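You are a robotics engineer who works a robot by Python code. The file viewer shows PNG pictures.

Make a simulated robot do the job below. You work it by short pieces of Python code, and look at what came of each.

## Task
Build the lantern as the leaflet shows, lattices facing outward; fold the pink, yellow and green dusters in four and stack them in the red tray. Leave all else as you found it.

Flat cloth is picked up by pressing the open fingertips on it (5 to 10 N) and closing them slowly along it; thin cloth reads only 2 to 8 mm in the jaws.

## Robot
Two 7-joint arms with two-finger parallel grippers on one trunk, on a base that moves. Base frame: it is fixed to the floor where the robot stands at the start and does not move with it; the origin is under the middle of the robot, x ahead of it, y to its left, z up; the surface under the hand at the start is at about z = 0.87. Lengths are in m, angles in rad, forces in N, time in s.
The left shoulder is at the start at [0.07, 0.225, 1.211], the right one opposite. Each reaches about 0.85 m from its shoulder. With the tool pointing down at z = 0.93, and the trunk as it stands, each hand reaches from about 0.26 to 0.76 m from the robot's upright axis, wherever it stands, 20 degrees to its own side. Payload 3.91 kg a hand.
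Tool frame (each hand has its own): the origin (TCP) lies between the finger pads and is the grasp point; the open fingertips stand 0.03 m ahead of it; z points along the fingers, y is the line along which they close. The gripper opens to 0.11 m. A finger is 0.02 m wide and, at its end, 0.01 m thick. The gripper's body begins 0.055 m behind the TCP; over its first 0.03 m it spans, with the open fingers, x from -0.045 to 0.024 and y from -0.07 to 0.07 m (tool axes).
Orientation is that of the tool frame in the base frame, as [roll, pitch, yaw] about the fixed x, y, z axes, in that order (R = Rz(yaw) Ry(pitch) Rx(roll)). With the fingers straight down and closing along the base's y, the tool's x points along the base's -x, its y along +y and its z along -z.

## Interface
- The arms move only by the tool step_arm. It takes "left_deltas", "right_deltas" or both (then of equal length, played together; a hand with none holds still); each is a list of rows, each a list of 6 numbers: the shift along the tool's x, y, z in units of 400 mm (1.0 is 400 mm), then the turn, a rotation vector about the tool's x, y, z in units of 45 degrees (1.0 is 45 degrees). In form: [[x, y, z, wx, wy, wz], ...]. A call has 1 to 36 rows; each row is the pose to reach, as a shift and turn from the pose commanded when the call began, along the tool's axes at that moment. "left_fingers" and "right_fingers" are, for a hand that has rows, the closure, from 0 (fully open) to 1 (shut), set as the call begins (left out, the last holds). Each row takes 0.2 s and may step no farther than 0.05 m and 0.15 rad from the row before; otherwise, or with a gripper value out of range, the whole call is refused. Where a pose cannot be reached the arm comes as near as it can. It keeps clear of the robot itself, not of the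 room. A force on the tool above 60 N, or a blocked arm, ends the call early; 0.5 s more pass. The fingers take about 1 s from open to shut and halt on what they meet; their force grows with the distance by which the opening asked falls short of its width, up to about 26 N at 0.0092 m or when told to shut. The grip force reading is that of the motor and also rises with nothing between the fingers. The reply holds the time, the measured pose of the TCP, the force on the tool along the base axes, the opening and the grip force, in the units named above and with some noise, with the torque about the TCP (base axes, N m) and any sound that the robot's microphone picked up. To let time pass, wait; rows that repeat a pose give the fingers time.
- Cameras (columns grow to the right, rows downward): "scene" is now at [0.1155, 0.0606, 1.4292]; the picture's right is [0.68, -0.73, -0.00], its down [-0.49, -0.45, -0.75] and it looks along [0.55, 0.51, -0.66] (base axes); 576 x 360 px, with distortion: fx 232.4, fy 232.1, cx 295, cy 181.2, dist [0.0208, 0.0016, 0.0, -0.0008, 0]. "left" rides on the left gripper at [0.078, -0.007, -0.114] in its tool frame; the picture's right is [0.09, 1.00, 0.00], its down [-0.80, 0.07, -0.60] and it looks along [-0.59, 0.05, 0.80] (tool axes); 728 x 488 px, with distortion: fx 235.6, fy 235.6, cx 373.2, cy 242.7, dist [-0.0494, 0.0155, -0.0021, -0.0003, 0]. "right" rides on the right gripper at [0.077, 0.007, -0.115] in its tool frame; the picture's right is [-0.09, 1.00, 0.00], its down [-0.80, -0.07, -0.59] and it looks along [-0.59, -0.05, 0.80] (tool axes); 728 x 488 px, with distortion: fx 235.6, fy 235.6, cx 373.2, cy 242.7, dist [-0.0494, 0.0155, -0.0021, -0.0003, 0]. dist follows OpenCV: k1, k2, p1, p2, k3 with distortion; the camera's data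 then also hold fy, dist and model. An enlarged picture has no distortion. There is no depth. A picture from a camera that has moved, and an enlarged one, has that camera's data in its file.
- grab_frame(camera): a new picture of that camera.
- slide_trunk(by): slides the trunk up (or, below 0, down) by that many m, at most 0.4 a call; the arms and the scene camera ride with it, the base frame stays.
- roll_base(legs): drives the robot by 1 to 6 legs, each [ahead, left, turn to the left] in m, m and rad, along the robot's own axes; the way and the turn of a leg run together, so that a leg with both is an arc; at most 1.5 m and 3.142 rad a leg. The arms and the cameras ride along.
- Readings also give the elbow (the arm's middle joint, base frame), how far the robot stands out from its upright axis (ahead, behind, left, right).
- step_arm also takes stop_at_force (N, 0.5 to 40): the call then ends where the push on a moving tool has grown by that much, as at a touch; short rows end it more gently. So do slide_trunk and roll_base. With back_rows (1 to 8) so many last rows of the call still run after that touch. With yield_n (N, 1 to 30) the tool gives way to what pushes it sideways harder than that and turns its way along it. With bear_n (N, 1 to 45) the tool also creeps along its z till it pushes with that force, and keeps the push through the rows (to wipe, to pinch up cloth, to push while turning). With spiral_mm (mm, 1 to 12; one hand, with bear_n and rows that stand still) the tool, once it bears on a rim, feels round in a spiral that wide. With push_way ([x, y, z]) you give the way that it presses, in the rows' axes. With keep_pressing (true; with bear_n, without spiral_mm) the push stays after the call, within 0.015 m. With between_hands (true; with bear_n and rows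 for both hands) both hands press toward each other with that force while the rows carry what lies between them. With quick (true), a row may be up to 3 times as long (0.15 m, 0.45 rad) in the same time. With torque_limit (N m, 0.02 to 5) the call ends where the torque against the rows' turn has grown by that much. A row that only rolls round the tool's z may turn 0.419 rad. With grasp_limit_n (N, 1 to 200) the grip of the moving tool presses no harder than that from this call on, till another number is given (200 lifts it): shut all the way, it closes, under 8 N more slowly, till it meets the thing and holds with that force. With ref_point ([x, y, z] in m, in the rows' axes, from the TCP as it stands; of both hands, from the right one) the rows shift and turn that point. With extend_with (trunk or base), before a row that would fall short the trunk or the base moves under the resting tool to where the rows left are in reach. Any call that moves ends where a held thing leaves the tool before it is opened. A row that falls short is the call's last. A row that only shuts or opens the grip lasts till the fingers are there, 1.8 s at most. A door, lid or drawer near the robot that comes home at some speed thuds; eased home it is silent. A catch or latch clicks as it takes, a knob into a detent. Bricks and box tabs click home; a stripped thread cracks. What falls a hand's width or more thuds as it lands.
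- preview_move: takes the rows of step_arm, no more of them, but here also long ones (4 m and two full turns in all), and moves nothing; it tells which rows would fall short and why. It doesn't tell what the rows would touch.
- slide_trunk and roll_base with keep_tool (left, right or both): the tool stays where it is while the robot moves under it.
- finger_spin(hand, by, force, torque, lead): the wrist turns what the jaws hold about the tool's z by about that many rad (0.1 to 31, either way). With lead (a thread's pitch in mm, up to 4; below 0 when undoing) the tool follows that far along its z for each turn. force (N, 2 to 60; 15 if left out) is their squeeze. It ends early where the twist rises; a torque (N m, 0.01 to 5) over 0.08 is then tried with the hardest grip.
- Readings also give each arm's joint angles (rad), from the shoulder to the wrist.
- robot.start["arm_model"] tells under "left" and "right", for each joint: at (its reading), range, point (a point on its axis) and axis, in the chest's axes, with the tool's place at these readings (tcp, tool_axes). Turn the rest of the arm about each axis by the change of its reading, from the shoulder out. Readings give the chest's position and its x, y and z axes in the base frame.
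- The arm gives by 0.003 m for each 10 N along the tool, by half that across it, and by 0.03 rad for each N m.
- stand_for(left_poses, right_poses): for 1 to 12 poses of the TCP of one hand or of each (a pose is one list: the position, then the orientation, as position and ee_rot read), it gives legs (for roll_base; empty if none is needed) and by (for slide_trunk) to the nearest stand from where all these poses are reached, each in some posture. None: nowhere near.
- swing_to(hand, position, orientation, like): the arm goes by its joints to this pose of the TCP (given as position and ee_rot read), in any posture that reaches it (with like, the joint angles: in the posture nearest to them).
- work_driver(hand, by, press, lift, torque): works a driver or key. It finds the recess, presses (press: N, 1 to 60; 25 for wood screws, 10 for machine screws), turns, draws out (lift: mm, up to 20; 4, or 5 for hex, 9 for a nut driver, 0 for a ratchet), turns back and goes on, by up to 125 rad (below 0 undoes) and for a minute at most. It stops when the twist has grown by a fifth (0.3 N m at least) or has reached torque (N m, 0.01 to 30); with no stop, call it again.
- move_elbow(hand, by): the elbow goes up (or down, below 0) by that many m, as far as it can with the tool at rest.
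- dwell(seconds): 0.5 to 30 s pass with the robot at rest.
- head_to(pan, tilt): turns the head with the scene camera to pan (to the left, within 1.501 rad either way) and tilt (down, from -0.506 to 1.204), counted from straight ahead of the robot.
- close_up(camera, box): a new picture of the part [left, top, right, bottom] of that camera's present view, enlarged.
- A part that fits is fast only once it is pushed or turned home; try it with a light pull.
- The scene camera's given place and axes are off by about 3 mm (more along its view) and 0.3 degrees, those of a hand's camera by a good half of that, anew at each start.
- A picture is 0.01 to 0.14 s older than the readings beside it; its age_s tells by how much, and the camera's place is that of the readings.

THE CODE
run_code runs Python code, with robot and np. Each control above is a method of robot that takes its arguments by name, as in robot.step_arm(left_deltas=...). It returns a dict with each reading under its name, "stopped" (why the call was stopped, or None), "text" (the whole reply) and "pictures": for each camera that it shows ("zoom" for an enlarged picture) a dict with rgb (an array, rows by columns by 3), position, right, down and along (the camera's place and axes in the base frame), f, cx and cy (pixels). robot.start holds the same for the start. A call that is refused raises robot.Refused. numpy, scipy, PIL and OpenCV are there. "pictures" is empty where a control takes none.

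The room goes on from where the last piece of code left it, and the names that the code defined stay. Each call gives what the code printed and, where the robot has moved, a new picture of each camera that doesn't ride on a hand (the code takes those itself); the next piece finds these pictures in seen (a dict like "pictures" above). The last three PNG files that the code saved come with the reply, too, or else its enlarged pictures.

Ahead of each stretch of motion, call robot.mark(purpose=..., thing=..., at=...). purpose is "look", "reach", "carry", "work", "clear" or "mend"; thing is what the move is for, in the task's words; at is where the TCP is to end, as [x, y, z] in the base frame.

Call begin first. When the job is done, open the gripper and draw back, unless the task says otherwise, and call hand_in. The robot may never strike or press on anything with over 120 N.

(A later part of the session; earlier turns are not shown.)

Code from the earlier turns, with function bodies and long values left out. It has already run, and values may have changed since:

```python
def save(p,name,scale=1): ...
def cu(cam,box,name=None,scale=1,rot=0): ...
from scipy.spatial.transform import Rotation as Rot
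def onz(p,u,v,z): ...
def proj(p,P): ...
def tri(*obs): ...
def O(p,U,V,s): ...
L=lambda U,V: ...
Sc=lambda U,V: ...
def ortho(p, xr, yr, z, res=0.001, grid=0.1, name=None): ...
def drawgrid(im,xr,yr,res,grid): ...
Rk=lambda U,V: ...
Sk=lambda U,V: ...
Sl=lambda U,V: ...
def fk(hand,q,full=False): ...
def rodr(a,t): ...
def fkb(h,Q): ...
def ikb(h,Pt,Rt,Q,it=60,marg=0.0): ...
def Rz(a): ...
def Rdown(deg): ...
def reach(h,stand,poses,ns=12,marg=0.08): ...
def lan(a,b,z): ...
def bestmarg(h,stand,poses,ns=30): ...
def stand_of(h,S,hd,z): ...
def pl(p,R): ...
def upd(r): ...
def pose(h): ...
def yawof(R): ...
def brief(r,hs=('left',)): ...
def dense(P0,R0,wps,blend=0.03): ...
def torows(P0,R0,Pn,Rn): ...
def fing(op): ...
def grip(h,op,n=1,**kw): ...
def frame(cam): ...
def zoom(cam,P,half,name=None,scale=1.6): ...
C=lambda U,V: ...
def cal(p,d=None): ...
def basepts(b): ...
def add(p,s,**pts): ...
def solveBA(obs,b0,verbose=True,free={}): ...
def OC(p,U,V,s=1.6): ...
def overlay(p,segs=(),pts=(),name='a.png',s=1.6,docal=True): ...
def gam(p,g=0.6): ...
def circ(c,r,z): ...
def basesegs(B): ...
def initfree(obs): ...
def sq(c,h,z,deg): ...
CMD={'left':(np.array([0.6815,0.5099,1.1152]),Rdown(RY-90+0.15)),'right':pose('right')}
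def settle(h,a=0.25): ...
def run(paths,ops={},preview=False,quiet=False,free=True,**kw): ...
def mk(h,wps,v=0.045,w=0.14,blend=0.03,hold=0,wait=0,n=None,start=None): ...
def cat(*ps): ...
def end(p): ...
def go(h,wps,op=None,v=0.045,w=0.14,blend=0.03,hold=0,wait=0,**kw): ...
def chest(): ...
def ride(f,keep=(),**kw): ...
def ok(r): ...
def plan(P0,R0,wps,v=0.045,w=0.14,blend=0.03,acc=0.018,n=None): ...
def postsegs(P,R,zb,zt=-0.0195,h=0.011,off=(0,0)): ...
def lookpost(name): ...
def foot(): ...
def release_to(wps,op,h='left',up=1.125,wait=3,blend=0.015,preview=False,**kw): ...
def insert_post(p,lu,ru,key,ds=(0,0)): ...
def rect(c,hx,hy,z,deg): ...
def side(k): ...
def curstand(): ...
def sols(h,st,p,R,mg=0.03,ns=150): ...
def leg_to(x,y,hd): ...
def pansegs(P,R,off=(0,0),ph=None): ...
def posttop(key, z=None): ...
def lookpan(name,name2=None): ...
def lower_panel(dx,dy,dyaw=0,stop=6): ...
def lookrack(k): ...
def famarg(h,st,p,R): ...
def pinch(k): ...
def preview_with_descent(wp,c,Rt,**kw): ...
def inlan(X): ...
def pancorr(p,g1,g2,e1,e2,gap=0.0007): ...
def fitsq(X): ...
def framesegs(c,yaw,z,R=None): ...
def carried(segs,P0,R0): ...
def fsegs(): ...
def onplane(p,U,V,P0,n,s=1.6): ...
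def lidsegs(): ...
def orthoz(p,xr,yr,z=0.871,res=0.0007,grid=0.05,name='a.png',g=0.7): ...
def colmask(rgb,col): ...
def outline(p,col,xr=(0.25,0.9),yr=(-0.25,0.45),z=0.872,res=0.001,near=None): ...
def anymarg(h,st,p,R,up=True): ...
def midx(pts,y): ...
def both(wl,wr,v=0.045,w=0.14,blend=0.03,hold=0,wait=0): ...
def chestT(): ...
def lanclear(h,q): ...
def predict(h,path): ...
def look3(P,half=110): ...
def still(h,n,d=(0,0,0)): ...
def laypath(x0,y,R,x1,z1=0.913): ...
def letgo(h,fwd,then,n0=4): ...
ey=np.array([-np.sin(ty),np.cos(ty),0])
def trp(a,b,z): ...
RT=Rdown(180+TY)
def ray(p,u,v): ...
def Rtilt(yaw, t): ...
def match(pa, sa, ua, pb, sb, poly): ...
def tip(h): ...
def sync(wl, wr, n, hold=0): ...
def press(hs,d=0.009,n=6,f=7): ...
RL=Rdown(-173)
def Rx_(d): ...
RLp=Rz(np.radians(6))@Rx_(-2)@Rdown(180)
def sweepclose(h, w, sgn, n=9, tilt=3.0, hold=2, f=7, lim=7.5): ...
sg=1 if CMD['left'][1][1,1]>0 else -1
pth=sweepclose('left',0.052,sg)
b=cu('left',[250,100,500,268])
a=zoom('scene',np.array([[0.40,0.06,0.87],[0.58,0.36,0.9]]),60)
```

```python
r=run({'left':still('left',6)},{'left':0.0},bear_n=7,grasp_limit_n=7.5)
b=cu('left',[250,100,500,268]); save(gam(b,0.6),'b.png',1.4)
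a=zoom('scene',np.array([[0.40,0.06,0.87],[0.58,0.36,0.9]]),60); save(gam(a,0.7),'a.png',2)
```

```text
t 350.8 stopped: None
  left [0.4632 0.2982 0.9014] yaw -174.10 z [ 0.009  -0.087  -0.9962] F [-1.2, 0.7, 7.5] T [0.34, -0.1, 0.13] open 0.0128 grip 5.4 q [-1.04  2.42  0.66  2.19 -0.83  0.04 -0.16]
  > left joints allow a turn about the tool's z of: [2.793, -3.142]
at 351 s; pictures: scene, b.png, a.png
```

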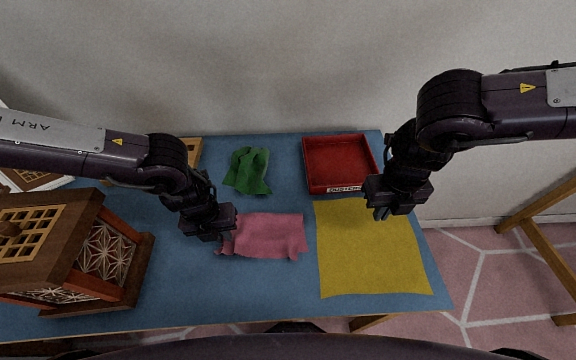

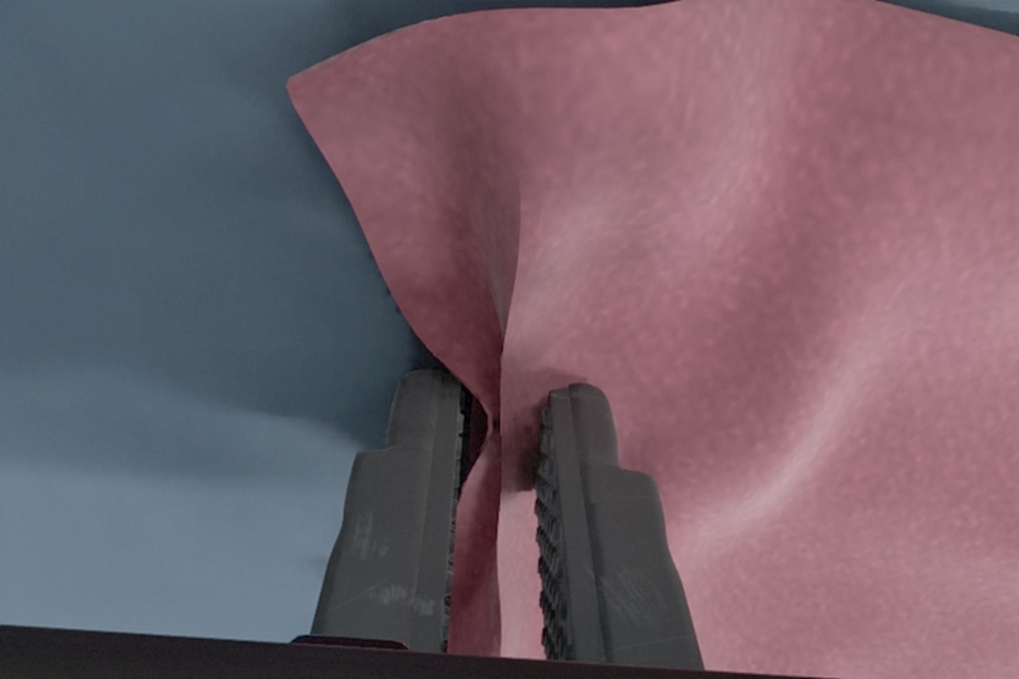

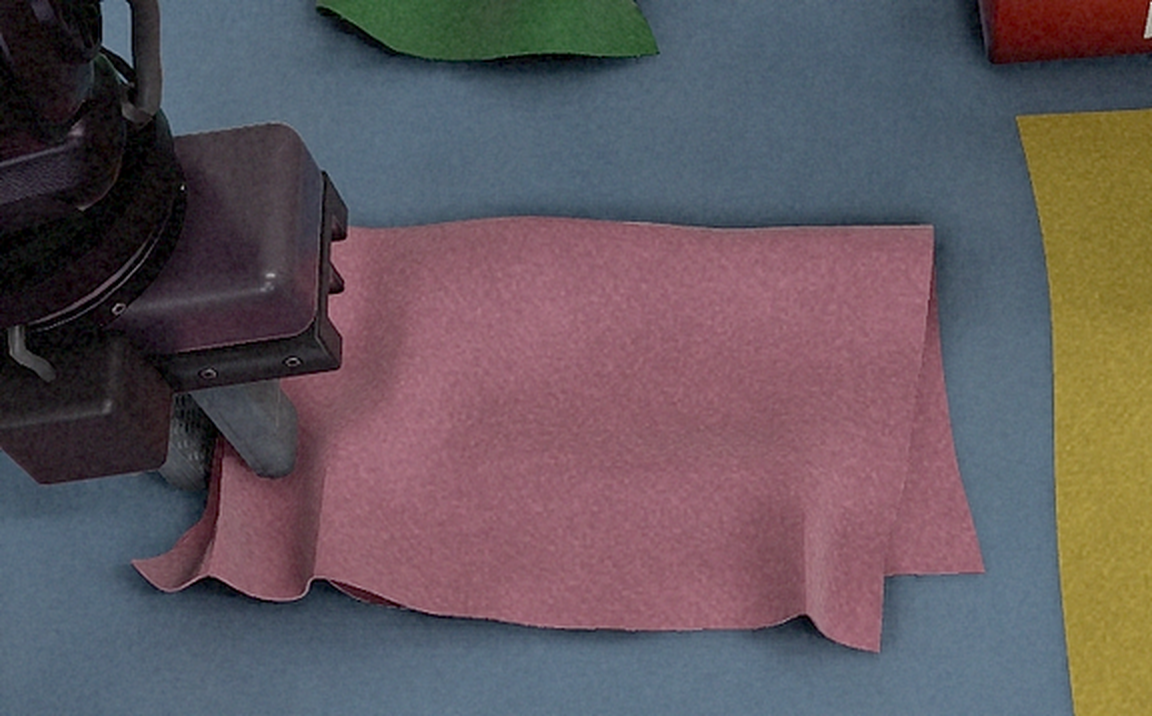

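```python
r=run({'left':still('left',2)},{'left':0.0},bear_n=7,grasp_limit_n=14)
RL=Rdown(-175)
robot.mark(purpose='work',thing='pink duster',at=[0.463,0.282,0.945])
r=go('left',[((0.463,0.294,0.922),RL,0.012),((0.463,0.282,0.945),RL,0.012)],blend=0.01)
b=cu('left',[200,60,550,295]); save(gam(b,0.6),'b.png',1.4)
a=zoom('scene',np.array([[0.40,0.06,0.87],[0.58,0.36,0.9]]),60); save(gam(a,0.7),'a.png',2)
_=orthoz(a,(0.37,0.57),(0.05,0.36),z=0.875,res=0.0003,name='c.png')
```

```text
t 352.3 stopped: None
  left [0.4636 0.2979 0.9017] yaw -173.98 z [ 0.0117 -0.0917 -0.9957] F [-1.7, -1.0, 8.2] T [0.03, -0.34, 0.1] open 0.011 grip 12.1 q [-1.04  2.42  0.66  2.2  -0.82  0.04 -0.16]
  > left joints allow a turn about the tool's z of: [2.793, -3.142]
t 353.7 stopped: None
  left [0.4627 0.2815 0.9436] yaw -174.90 z [ 0.0006 -0.0066 -1.    ] F [0.0, 0.4, 0.4] T [0.07, 0.13, 0.13] open 0.0023 grip 15.0 q [-0.95  2.52  0.75  2.23 -0.94  0.15 -0.03]
  > left joints allow a turn about the tool's z of: [2.967, -2.967]
at 354 s; pictures: scene, b.png, a.png, c.png
```

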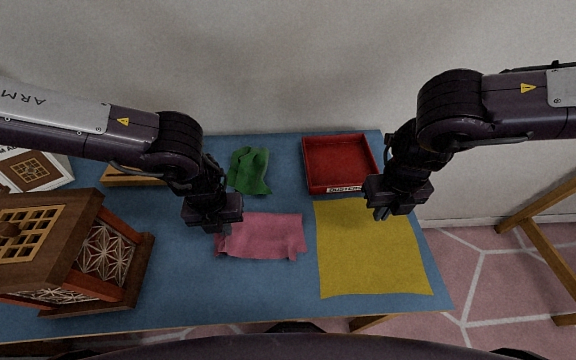

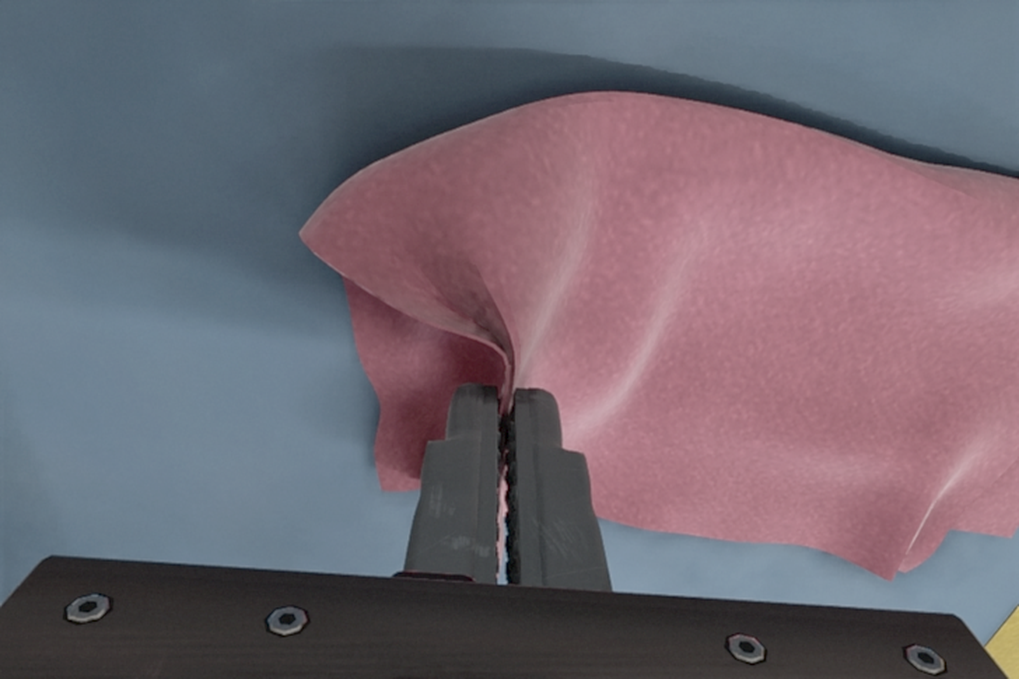

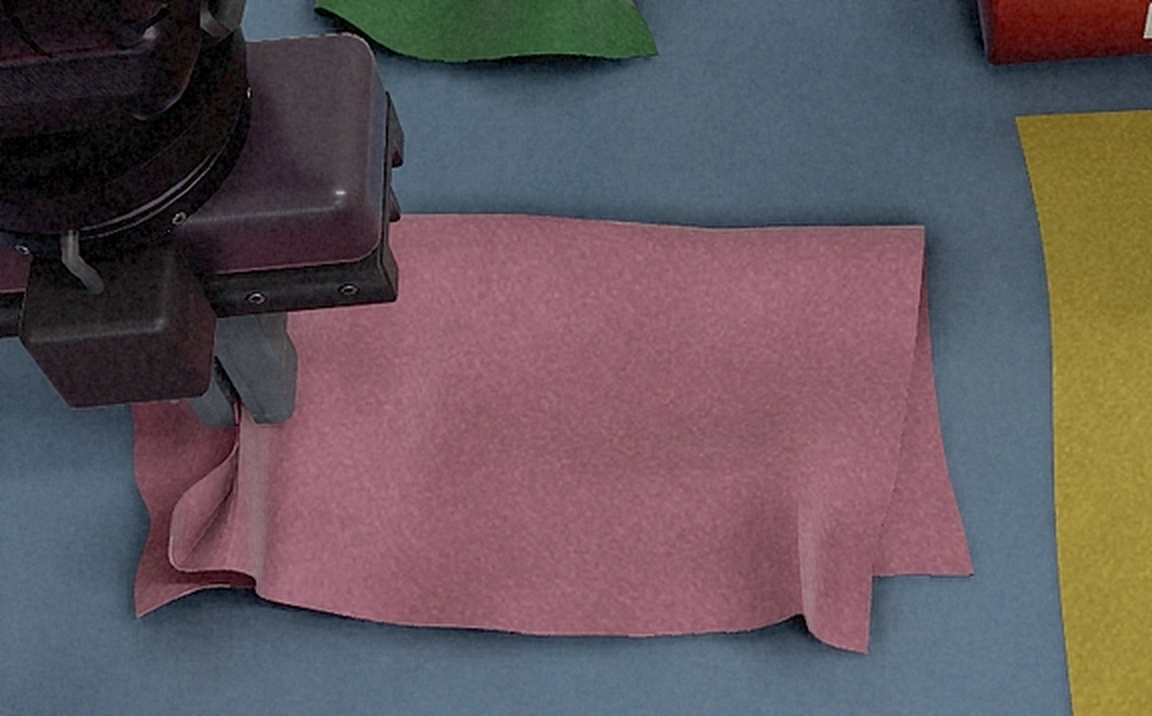

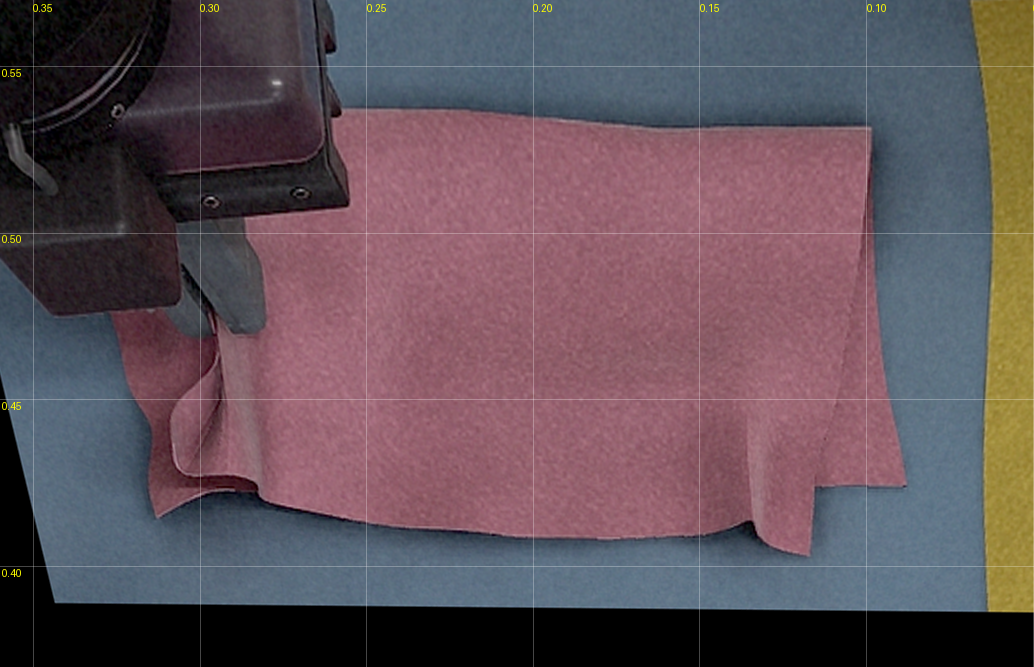

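```python
robot.mark(purpose='mend',thing='pink duster',at=[0.461,0.301,0.906])
r=go('left',[((0.462,0.297,0.922),RL,0.012),((0.461,0.302,0.906),RL,0.008)],blend=0.01)
P,R=CMD['left']
a_=(np.array([P+np.array([0,0.016,0.003])*t for t in (0.1,0.4,0.8,1)]),np.array([R]*4))
pl_=cat(a_,mk('left',[(P+[0,0.018,0.05],R,0.02),((0.53,0.37,1.04),Rdown(-180),0.04)],blend=0.015,start=end(a_)))
r=run({'left':pl_},preview=True); m=predict('left',pl_)
if ok(r) and m>0.03:
    robot.mark(purpose='clear',thing='pink duster',at=[0.53,0.37,1.04])
    r=run({'left':pl_},{'left':0.036},grasp_limit_n=200)
a=zoom('scene',np.array([[0.40,0.06,0.87],[0.58,0.36,0.9]]),60); save(gam(a,0.7),'a.png',2)
_=orthoz(a,(0.37,0.57),(0.05,0.36),z=0.875,res=0.0003,name='c.png')
for y in (0.21,0.22,0.23):
    r=go('right',[((0.475,y-0.02,0.98),Rdown(183)),((0.475,y,0.90),Rdown(183))],preview=True)
```

```text
t 355.2 stopped: None
  left [0.461  0.3009 0.9047] yaw -174.90 z [ 0.0008 -0.0086 -1.    ] F [1.7, -0.5, 4.6] T [0.37, 0.2, 0.17] open 0.0023 grip 15.5 q [-1.03  2.5   0.66  2.2  -0.87  0.05 -0.1 ]
  > left joints allow a turn about the tool's z of: [2.793, -3.142]
12 rows: every row is in reach
left predicted q [-0.65  2.38  0.62  2.02 -1.09  0.45 -0.5 ] lantern clearance [0.147 0.112 0.098 0.079 0.043 0.114 0.084]
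t 358.1 stopped: None
  left [0.5308 0.3703 1.0383] yaw 179.71 z [-0.004  -0.0086 -1.    ] F [-0.9, -0.6, 0.4] T [0.1, -0.16, -0.05] open 0.0362 grip 0.1 q [-0.66  2.37  0.64  2.03 -1.11  0.45 -0.51]
  > left joints allow a turn about the tool's z of: [2.443, -3.491]
10 rows: every row is in reach
11 rows: every row is in reach
11 rows: every row is in reach
at 358 s; pictures: scene, a.png, c.png
```

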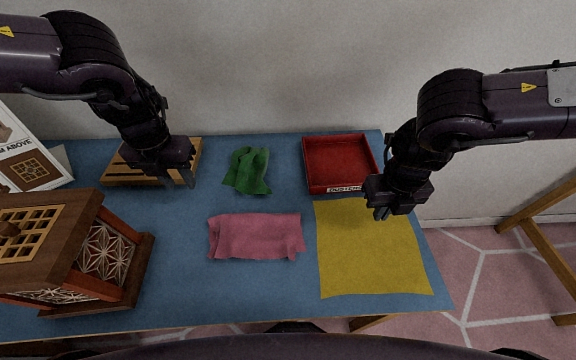

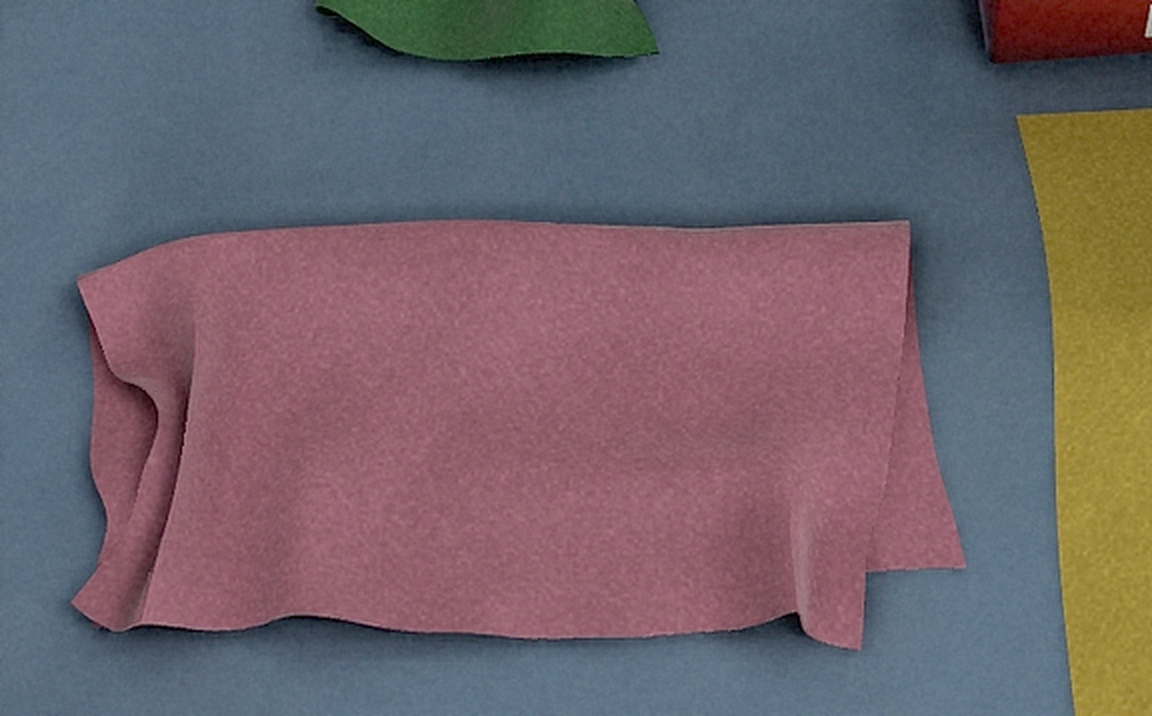

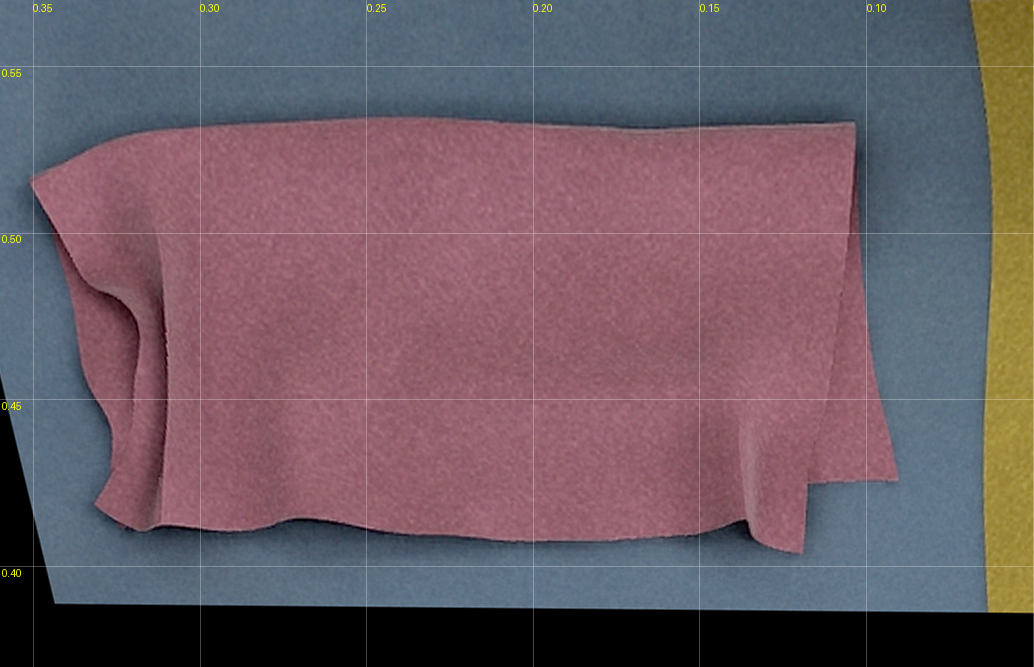

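```python
RR=Rdown(181)
robot.mark(purpose='reach',thing='pink duster',at=[0.47,0.222,0.902])
r=go('right',[((0.472,0.18,0.985),RR),((0.470,0.222,0.95),RR,0.03),((0.470,0.222,0.913),RR,0.015)],op=0.072,blend=0.025)
press(['right'],f=9)
r=run({'right':still('right',16)},{'right':0.0},bear_n=9,grasp_limit_n=7.5)
a=zoom('scene',np.array([[0.40,0.06,0.87],[0.58,0.36,0.9]]),60); save(gam(a,0.7),'a.png',2)
c=cu('right',[200,60,550,295]); save(gam(c,0.6),'c.png',1.4)
```

```text
t 361.4 stopped: None
  right [0.4707 0.222  0.9116] yaw -178.80 z [ 0.003   0.0005 -1.    ] F [-1.1, -0.3, 1.0] T [-0.13, -0.1, 0.03] open 0.0719 grip 0.0 q [ 1.86 -0.18 -2.05  1.61 -1.03  0.26  0.19]
  > right joints allow a turn about the tool's z of: [2.967, -1.571]
t 362.8 stopped: None
  right [0.4706 0.2219 0.9016] yaw -178.80 z [ 0.003   0.0005 -1.    ] F [-0.4, -1.6, 10.9] T [-0.11, 0.19, 0.18] open 0.0719 grip 0.5 q [ 1.84 -0.19 -2.06  1.59 -1.02  0.25  0.19]
  > right joints allow a turn about the tool's z of: [2.967, -1.396]
t 371.0 stopped: None
  right [0.4712 0.2229 0.9016] yaw -179.20 z [ 0.003   0.0004 -1.    ] F [-0.4, 0.0, 9.6] T [0.15, 0.13, -0.03] open 0.0029 grip 9.1 q [ 1.84 -0.19 -2.06  1.58 -1.03  0.25  0.19]
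  > right joints allow a turn about the tool's z of: [2.967, -1.396]
at 371 s; pictures: scene, a.png, c.png
```

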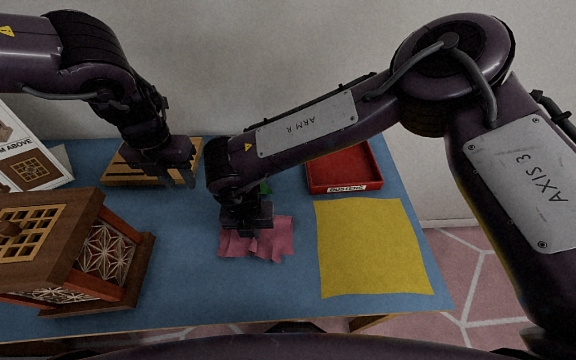

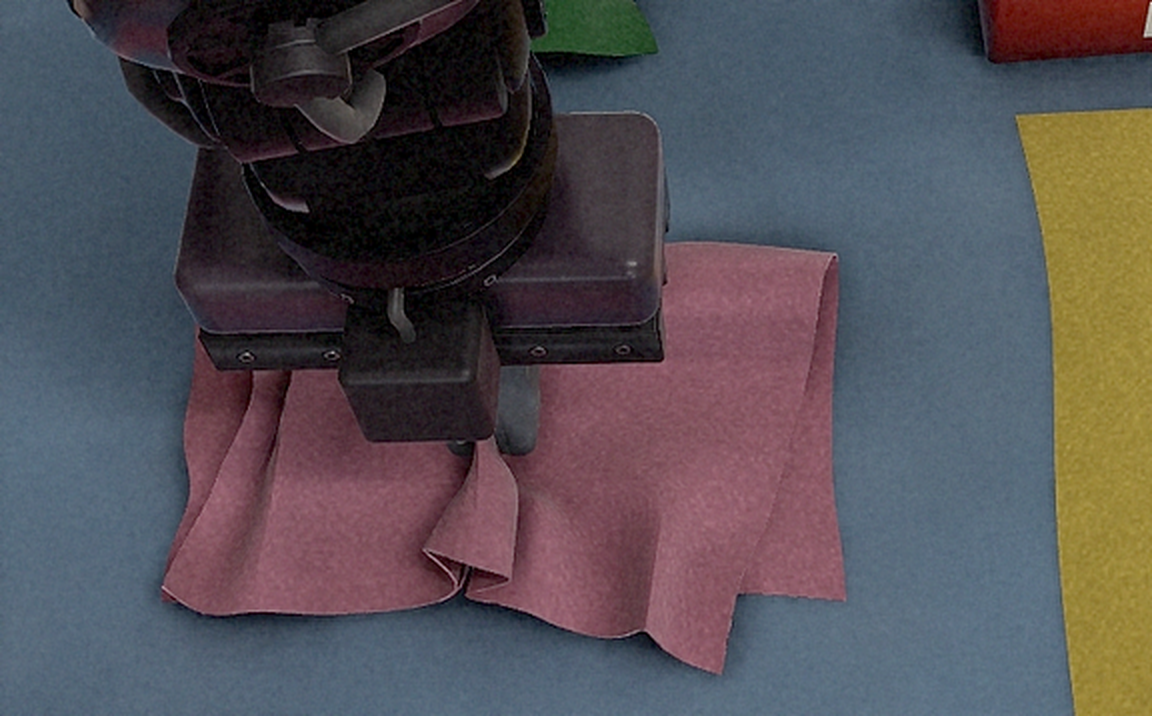

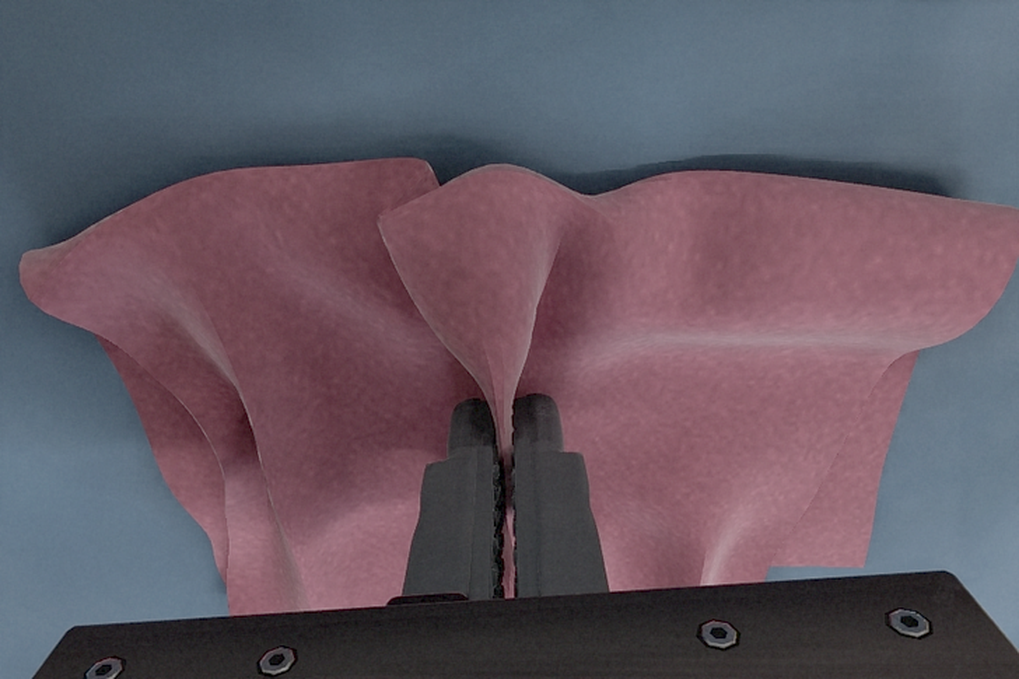

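```python
wps=[((0.471,0.222,0.95),RR,0.018),((0.478,0.218,1.02),RR,0.02),((0.56,0.18,1.06),Rdown(183),0.03),(trp(0,0.175,1.055),RT,0.025)]
r=go('right',wps,preview=True)
if ok(r):
    robot.mark(purpose='carry',thing='pink duster',at=list(trp(0,0.175,1.055)))
    r=go('right',wps,op=0.0,grasp_limit_n=14)
    a=zoom('scene',np.array([[0.68,0.05,0.9],[0.7,0.26,1.05]]),45); save(gam(a,0.7),'a.png',2)
    c=frame('right'); save(gam(c,0.6),'c.png',1.4)
    b=frame('left'); save(gam(b,0.6),'b.png',1.4)
```

```text
16 rows: every row is in reach
t 375.2 stopped: None
  right [0.6911 0.154  1.0518] yaw -175.93 z [ 0.0052 -0.0032 -1.    ] F [-0.6, -1.4, -0.8] T [0.08, -0.04, -0.07] open 0.0026 grip 12.9 q [ 2.01 -0.28 -2.36  0.81 -1.15  0.91 -0.53]
  > right joints allow a turn about the tool's z of: [3.84, -2.793]
at 376 s; pictures: scene, a.png, c.png, b.png
```

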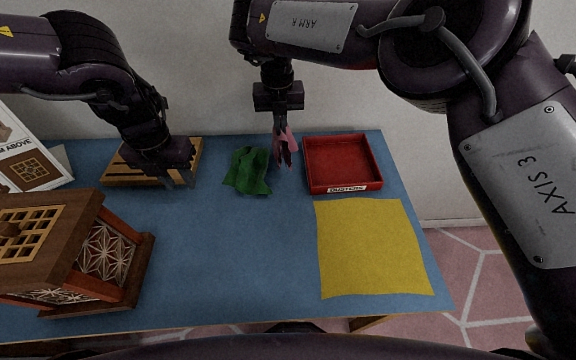

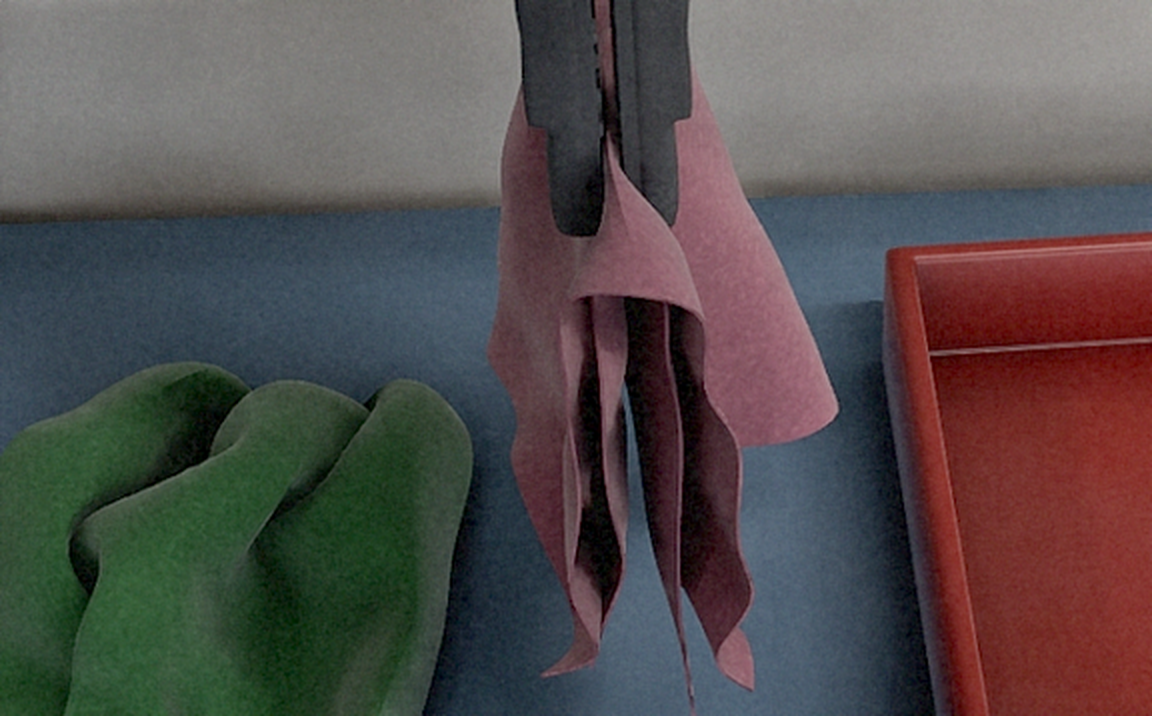

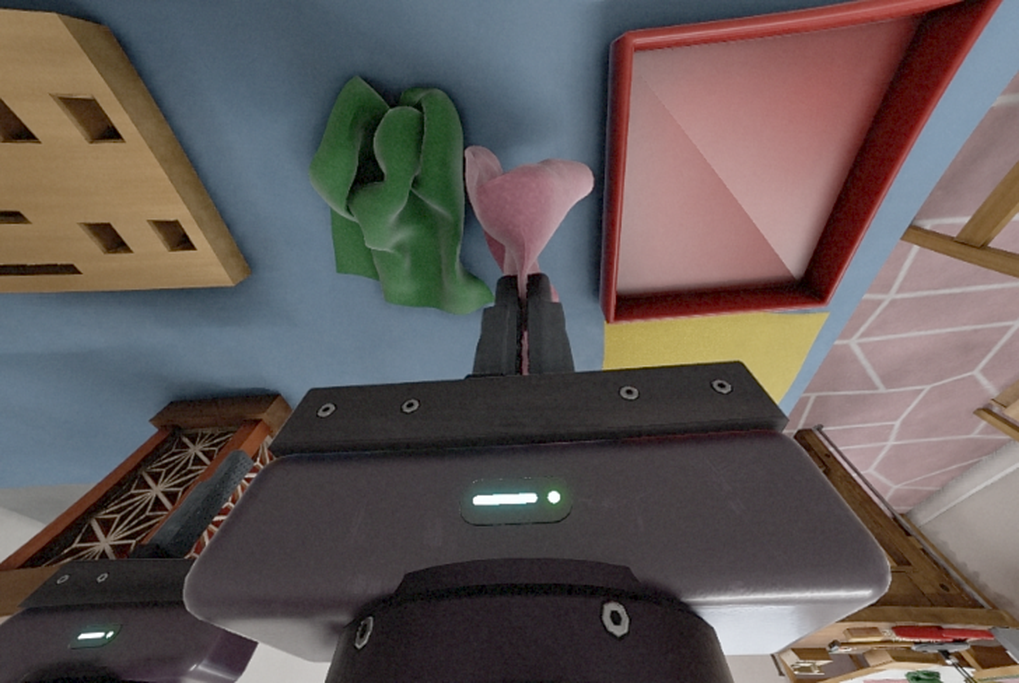

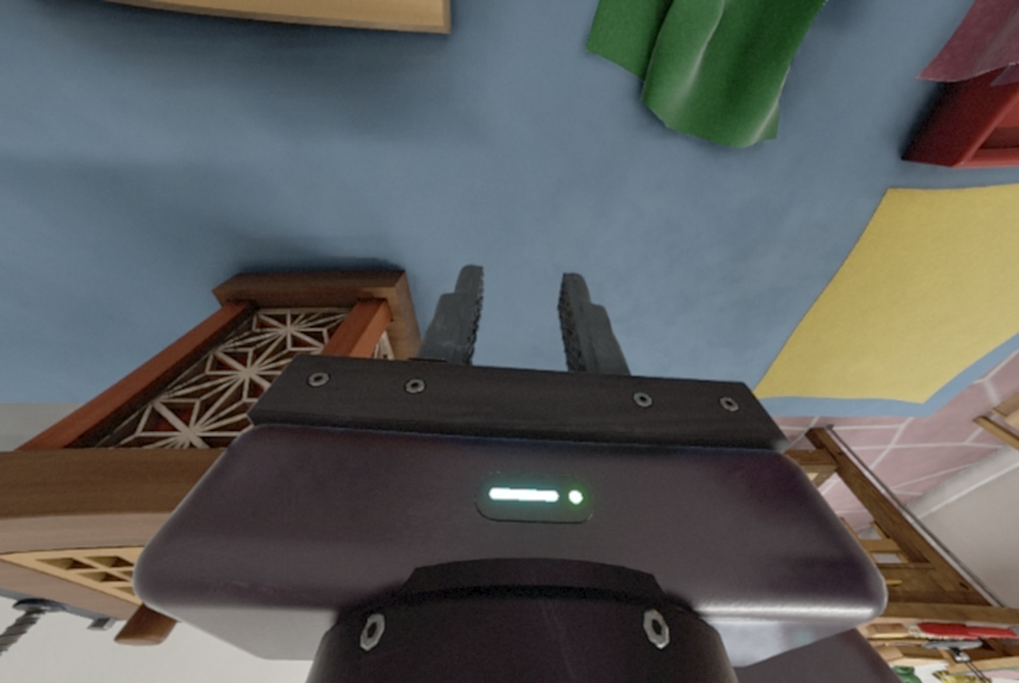

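```python
wps=[(trp(0,0.172,1.014),RT,0.018),(trp(0,0.12,1.004),RT,0.018),(trp(0,0.07,0.982),RT,0.018),(trp(0,0.01,0.953),RT,0.018),(trp(0,-0.028,0.927),RT,0.015),(trp(0,-0.034,0.922),RT,0.01)]
r=go('right',wps,preview=True,blend=0.015)
if ok(r):
    robot.mark(purpose='work',thing='pink duster',at=list(trp(0,-0.034,0.922)))
    r=go('right',wps,blend=0.015)
    a=zoom('scene',np.array([[0.62,-0.10,0.87],[0.8,0.09,0.92]]),40); save(gam(a,0.7),'a.png',2)
    c=frame('right'); save(gam(c,0.6),'c.png',1.4)
```

```text
17 rows: every row is in reach
t 380.1 stopped: None
  right [ 0.7068 -0.0544  0.9201] yaw -175.87 z [-0.0001  0.0016 -1.    ] F [0.7, 0.0, 0.3] T [0.04, 0.24, 0.02] open 0.0029 grip 13.1 q [ 1.77  0.27 -2.22  1.05 -1.12  0.45 -0.83]
  > right joints allow a turn about the tool's z of: [4.014, -2.443]
at 380 s; pictures: scene, a.png, c.png
```

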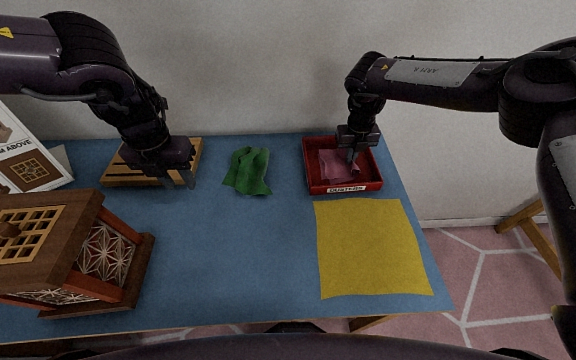

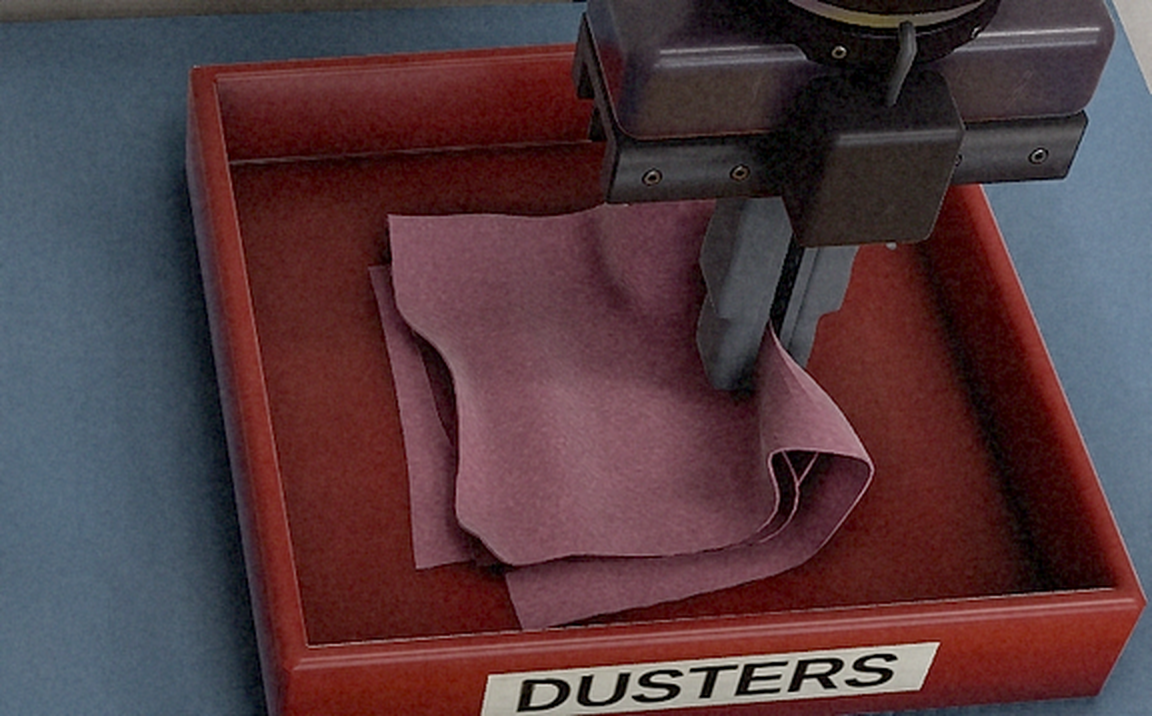

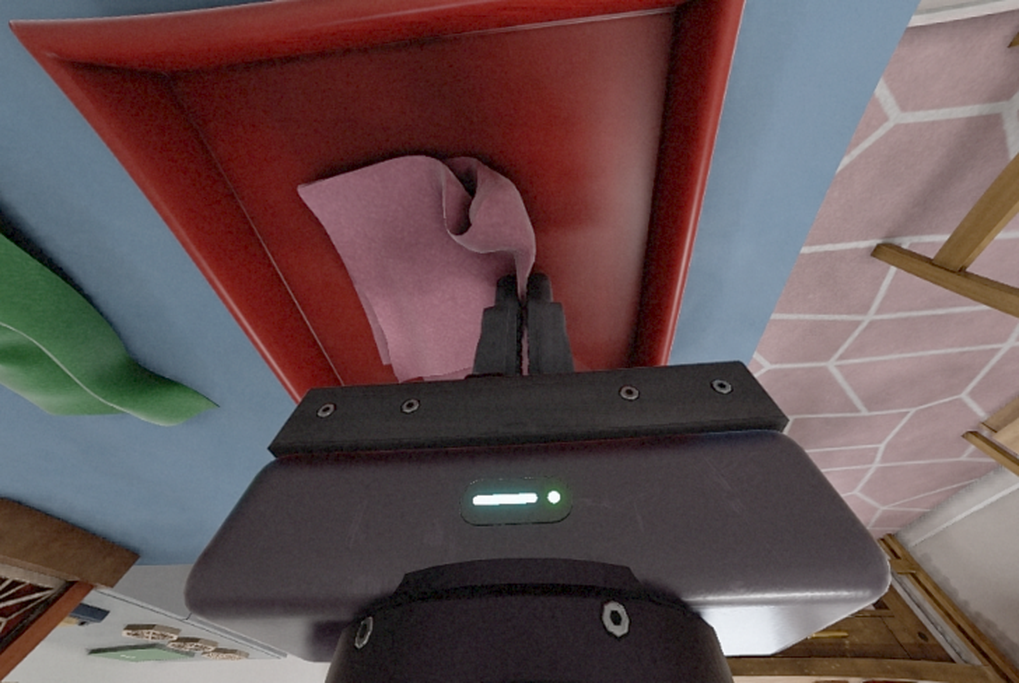

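```python
pth=letgo('right',-0.022*ey+[0,0,0.007],[(trp(-0.03,-0.05,1.03),RT,0.035)])
robot.mark(purpose='clear',thing='pink duster',at=list(trp(-0.03,-0.05,1.03)))
r=run({'right':pth},{'right':0.032},grasp_limit_n=200)
a=zoom('scene',np.array([[0.62,-0.10,0.87],[0.8,0.09,0.92]]),40); save(gam(a,0.7),'a.png',2)
c=frame('right'); save(gam(c,0.6),'b.png',1.4)
_=orthoz(c,(0.58,0.83),(-0.145,0.105),z=0.884,res=0.0003,name='c.png')
```

```text
t 382.4 stopped: None
  right [ 0.6772 -0.0725  1.028 ] yaw -175.87 z [ 0.0019  0.0017 -1.    ] F [-0.5, -1.5, -2.0] T [0.15, -0.15, -0.09] open 0.0319 grip 0.0 q [ 2.    0.41 -2.15  1.28 -1.29  0.49 -0.83]
  > right joints allow a turn about the tool's z of: [3.84, -2.269]
at 382 s; pictures: scene, a.png, b.png, c.png
```

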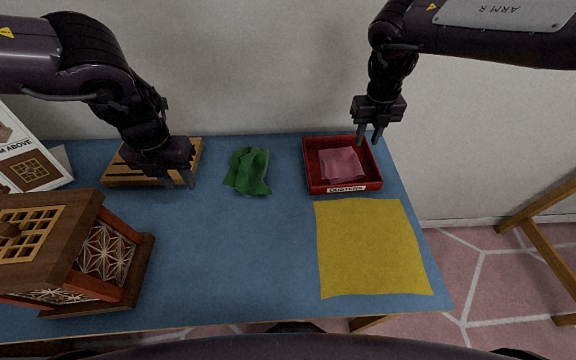

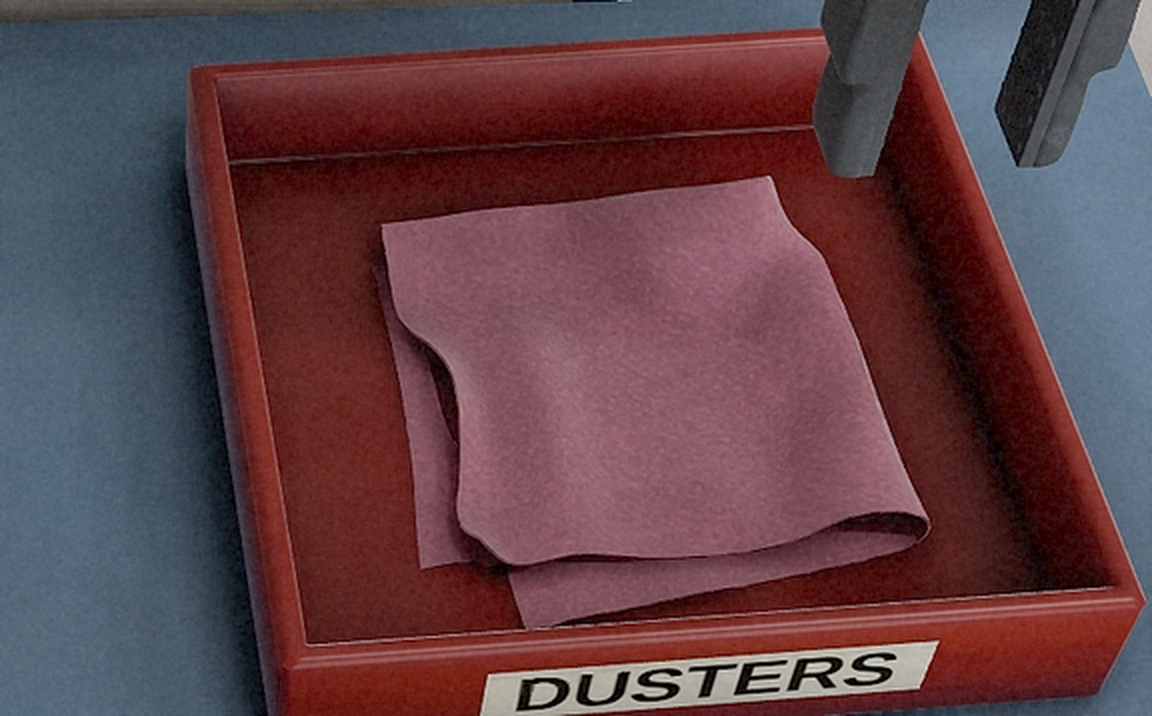

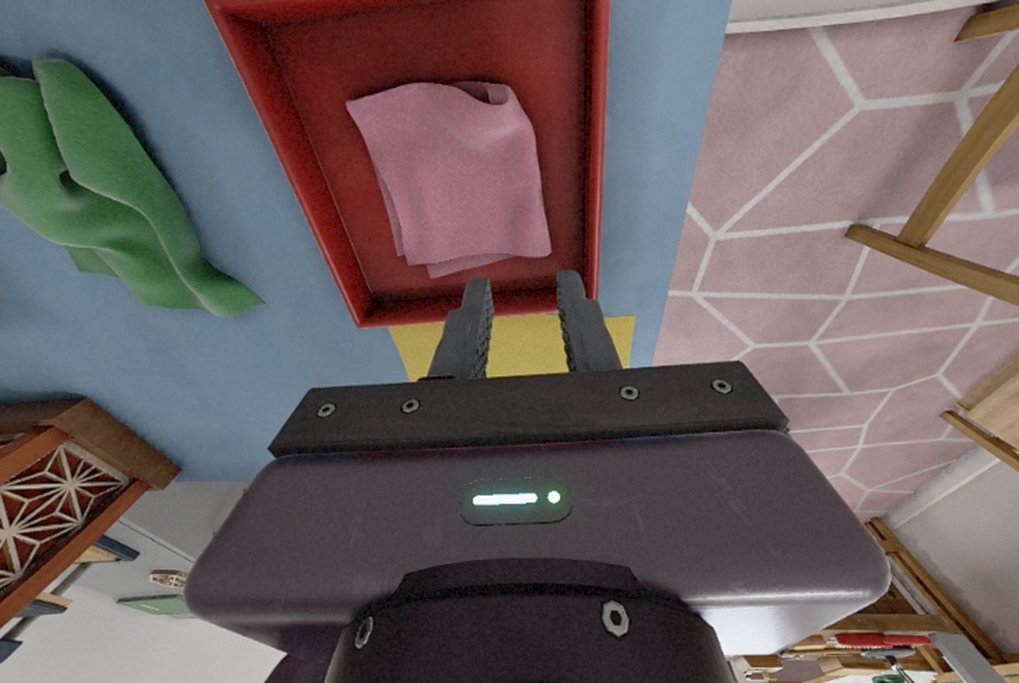

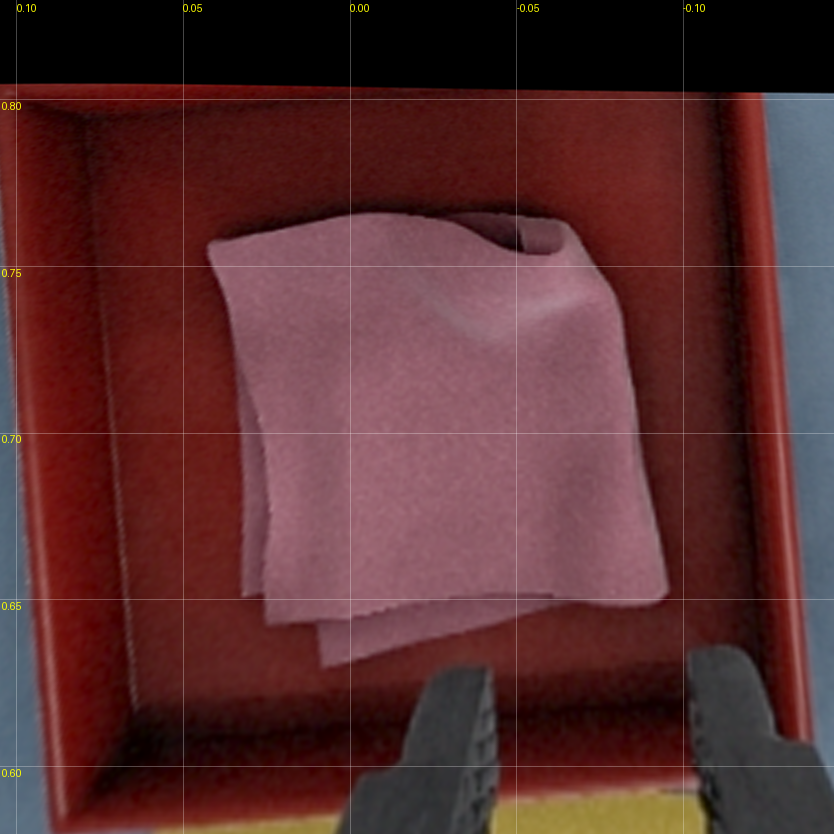

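```python
p=zoom('scene',np.array([[0.31,-0.2,0.87],[0.6,0.08,0.87],[0.31,0.08,0.87],[0.6,-0.2,0.87]]),60)
cen,cor,pts=outline(p,'yellow',xr=(0.28,0.62),yr=(-0.22,0.1),res=0.0005)
_=orthoz(p,(0.30,0.62),(-0.22,0.10),z=0.872,res=0.0004,name='c.png')
for y in (0.04,0.035,0.03,-0.145,-0.15,-0.155):
    k=(np.abs(pts[:,1]-y)<0.002); print(y,pts[k,0].max().round(4),pts[k,0].min().round(4))
for x in (0.53,0.545,0.56):
    k=(np.abs(pts[:,0]-x)<0.002); print(x,pts[k,1].max().round(4),pts[k,1].min().round(4))
```

```text
yellow centre [ 0.455  -0.0595] area 0.0606 rect sides 0.253 0.2586 corners [[0.33, -0.182], [0.324, 0.064], [0.572, 0.067], [0.578, -0.177]]
0.04 0.5735 0.3275
0.035 0.574 0.3285
0.03 0.5745 0.329
-0.145 0.5775 0.333
-0.15 0.577 0.3325
-0.155 0.5775 0.332
0.53 0.063 -0.181
0.545 0.0645 -0.1795
0.56 0.067 -0.1785
at 382 s; pictures: c.png
```

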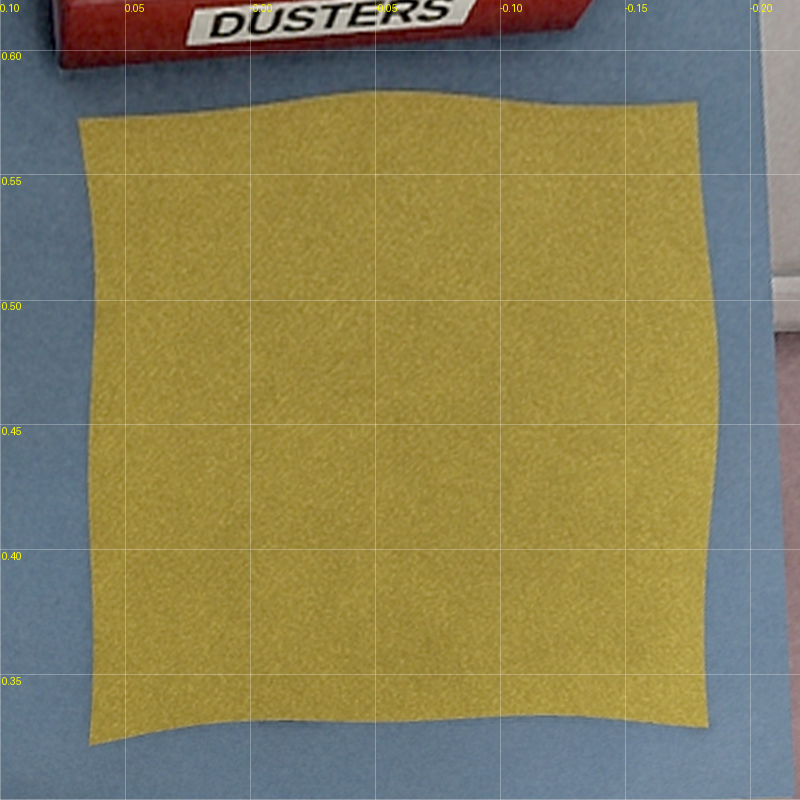

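```python
RL=Rdown(-89); RR=Rdown(91)
PL=np.array([0.545,0.039,0.912]); PR=np.array([0.548,-0.154,0.912])
wl=[((0.54,0.10,1.0),Rdown(-105)),(PL+[0,0,0.04],RL,0.03),(PL,RL,0.015)]
wr=[((0.57,-0.145,1.0),Rdown(110)),(PR+[0,0,0.04],RR,0.03),(PR,RR,0.015)]
paths=both(wl,wr,blend=0.025)
r=run(paths,preview=True); predict('left',paths['left'])
def rel(P,R,lst): return [(P+np.array(d),R) for d in lst]
lst=[(0,0,0),(-0.02,0.04,0.23),(-0.11,0.10,0.10),(0.0,0.10,0)]
pv={'left':mk('left',[wl[0]]+rel(PL,RL,lst),v=0.1,w=0.4),'right':mk('right',[wr[0]]+rel(PR,RR,lst),v=0.1,w=0.4)}
n=max(len(v[0]) for v in pv.values())
pv={'left':mk('left',[wl[0]]+rel(PL,RL,lst),v=0.1,w=0.4,n=n,blend=0),'right':mk('right',[wr[0]]+rel(PR,RR,lst),v=0.1,w=0.4,n=n,blend=0)}
r=run(pv,preview=True)
```

```text
17 rows: left hand would fall short: row 7, 8, 9, 10, 11, 12, 13, 14, 15, 16, 17 (row 7: joint 1, 2 at its end (1 is at the shoulder); short by 0.03 m and 0.14 rad; another posture of the arm reaches the last pose; with extend_with the robot looks for a place from which the rows are in reach)
left predicted q [-1.12  2.54  1.01  2.1  -0.82  0.13  1.5 ] lantern clearance [0.142 0.163 0.131 0.087 0.053 0.134 0.09 ]
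15 rows: left hand would fall short: row 4, 5, 6, 7, 8, 9, 10, 11, 12, 13, 14, 15 (row 4: joint 1, 2 at its end (1 is at the shoulder); short by 0.013 m and 0.052 rad; another posture of the arm reaches the last pose; with extend_with the robot looks for a place from which the rows are in reach)
at 382 s; pictures: scene
```

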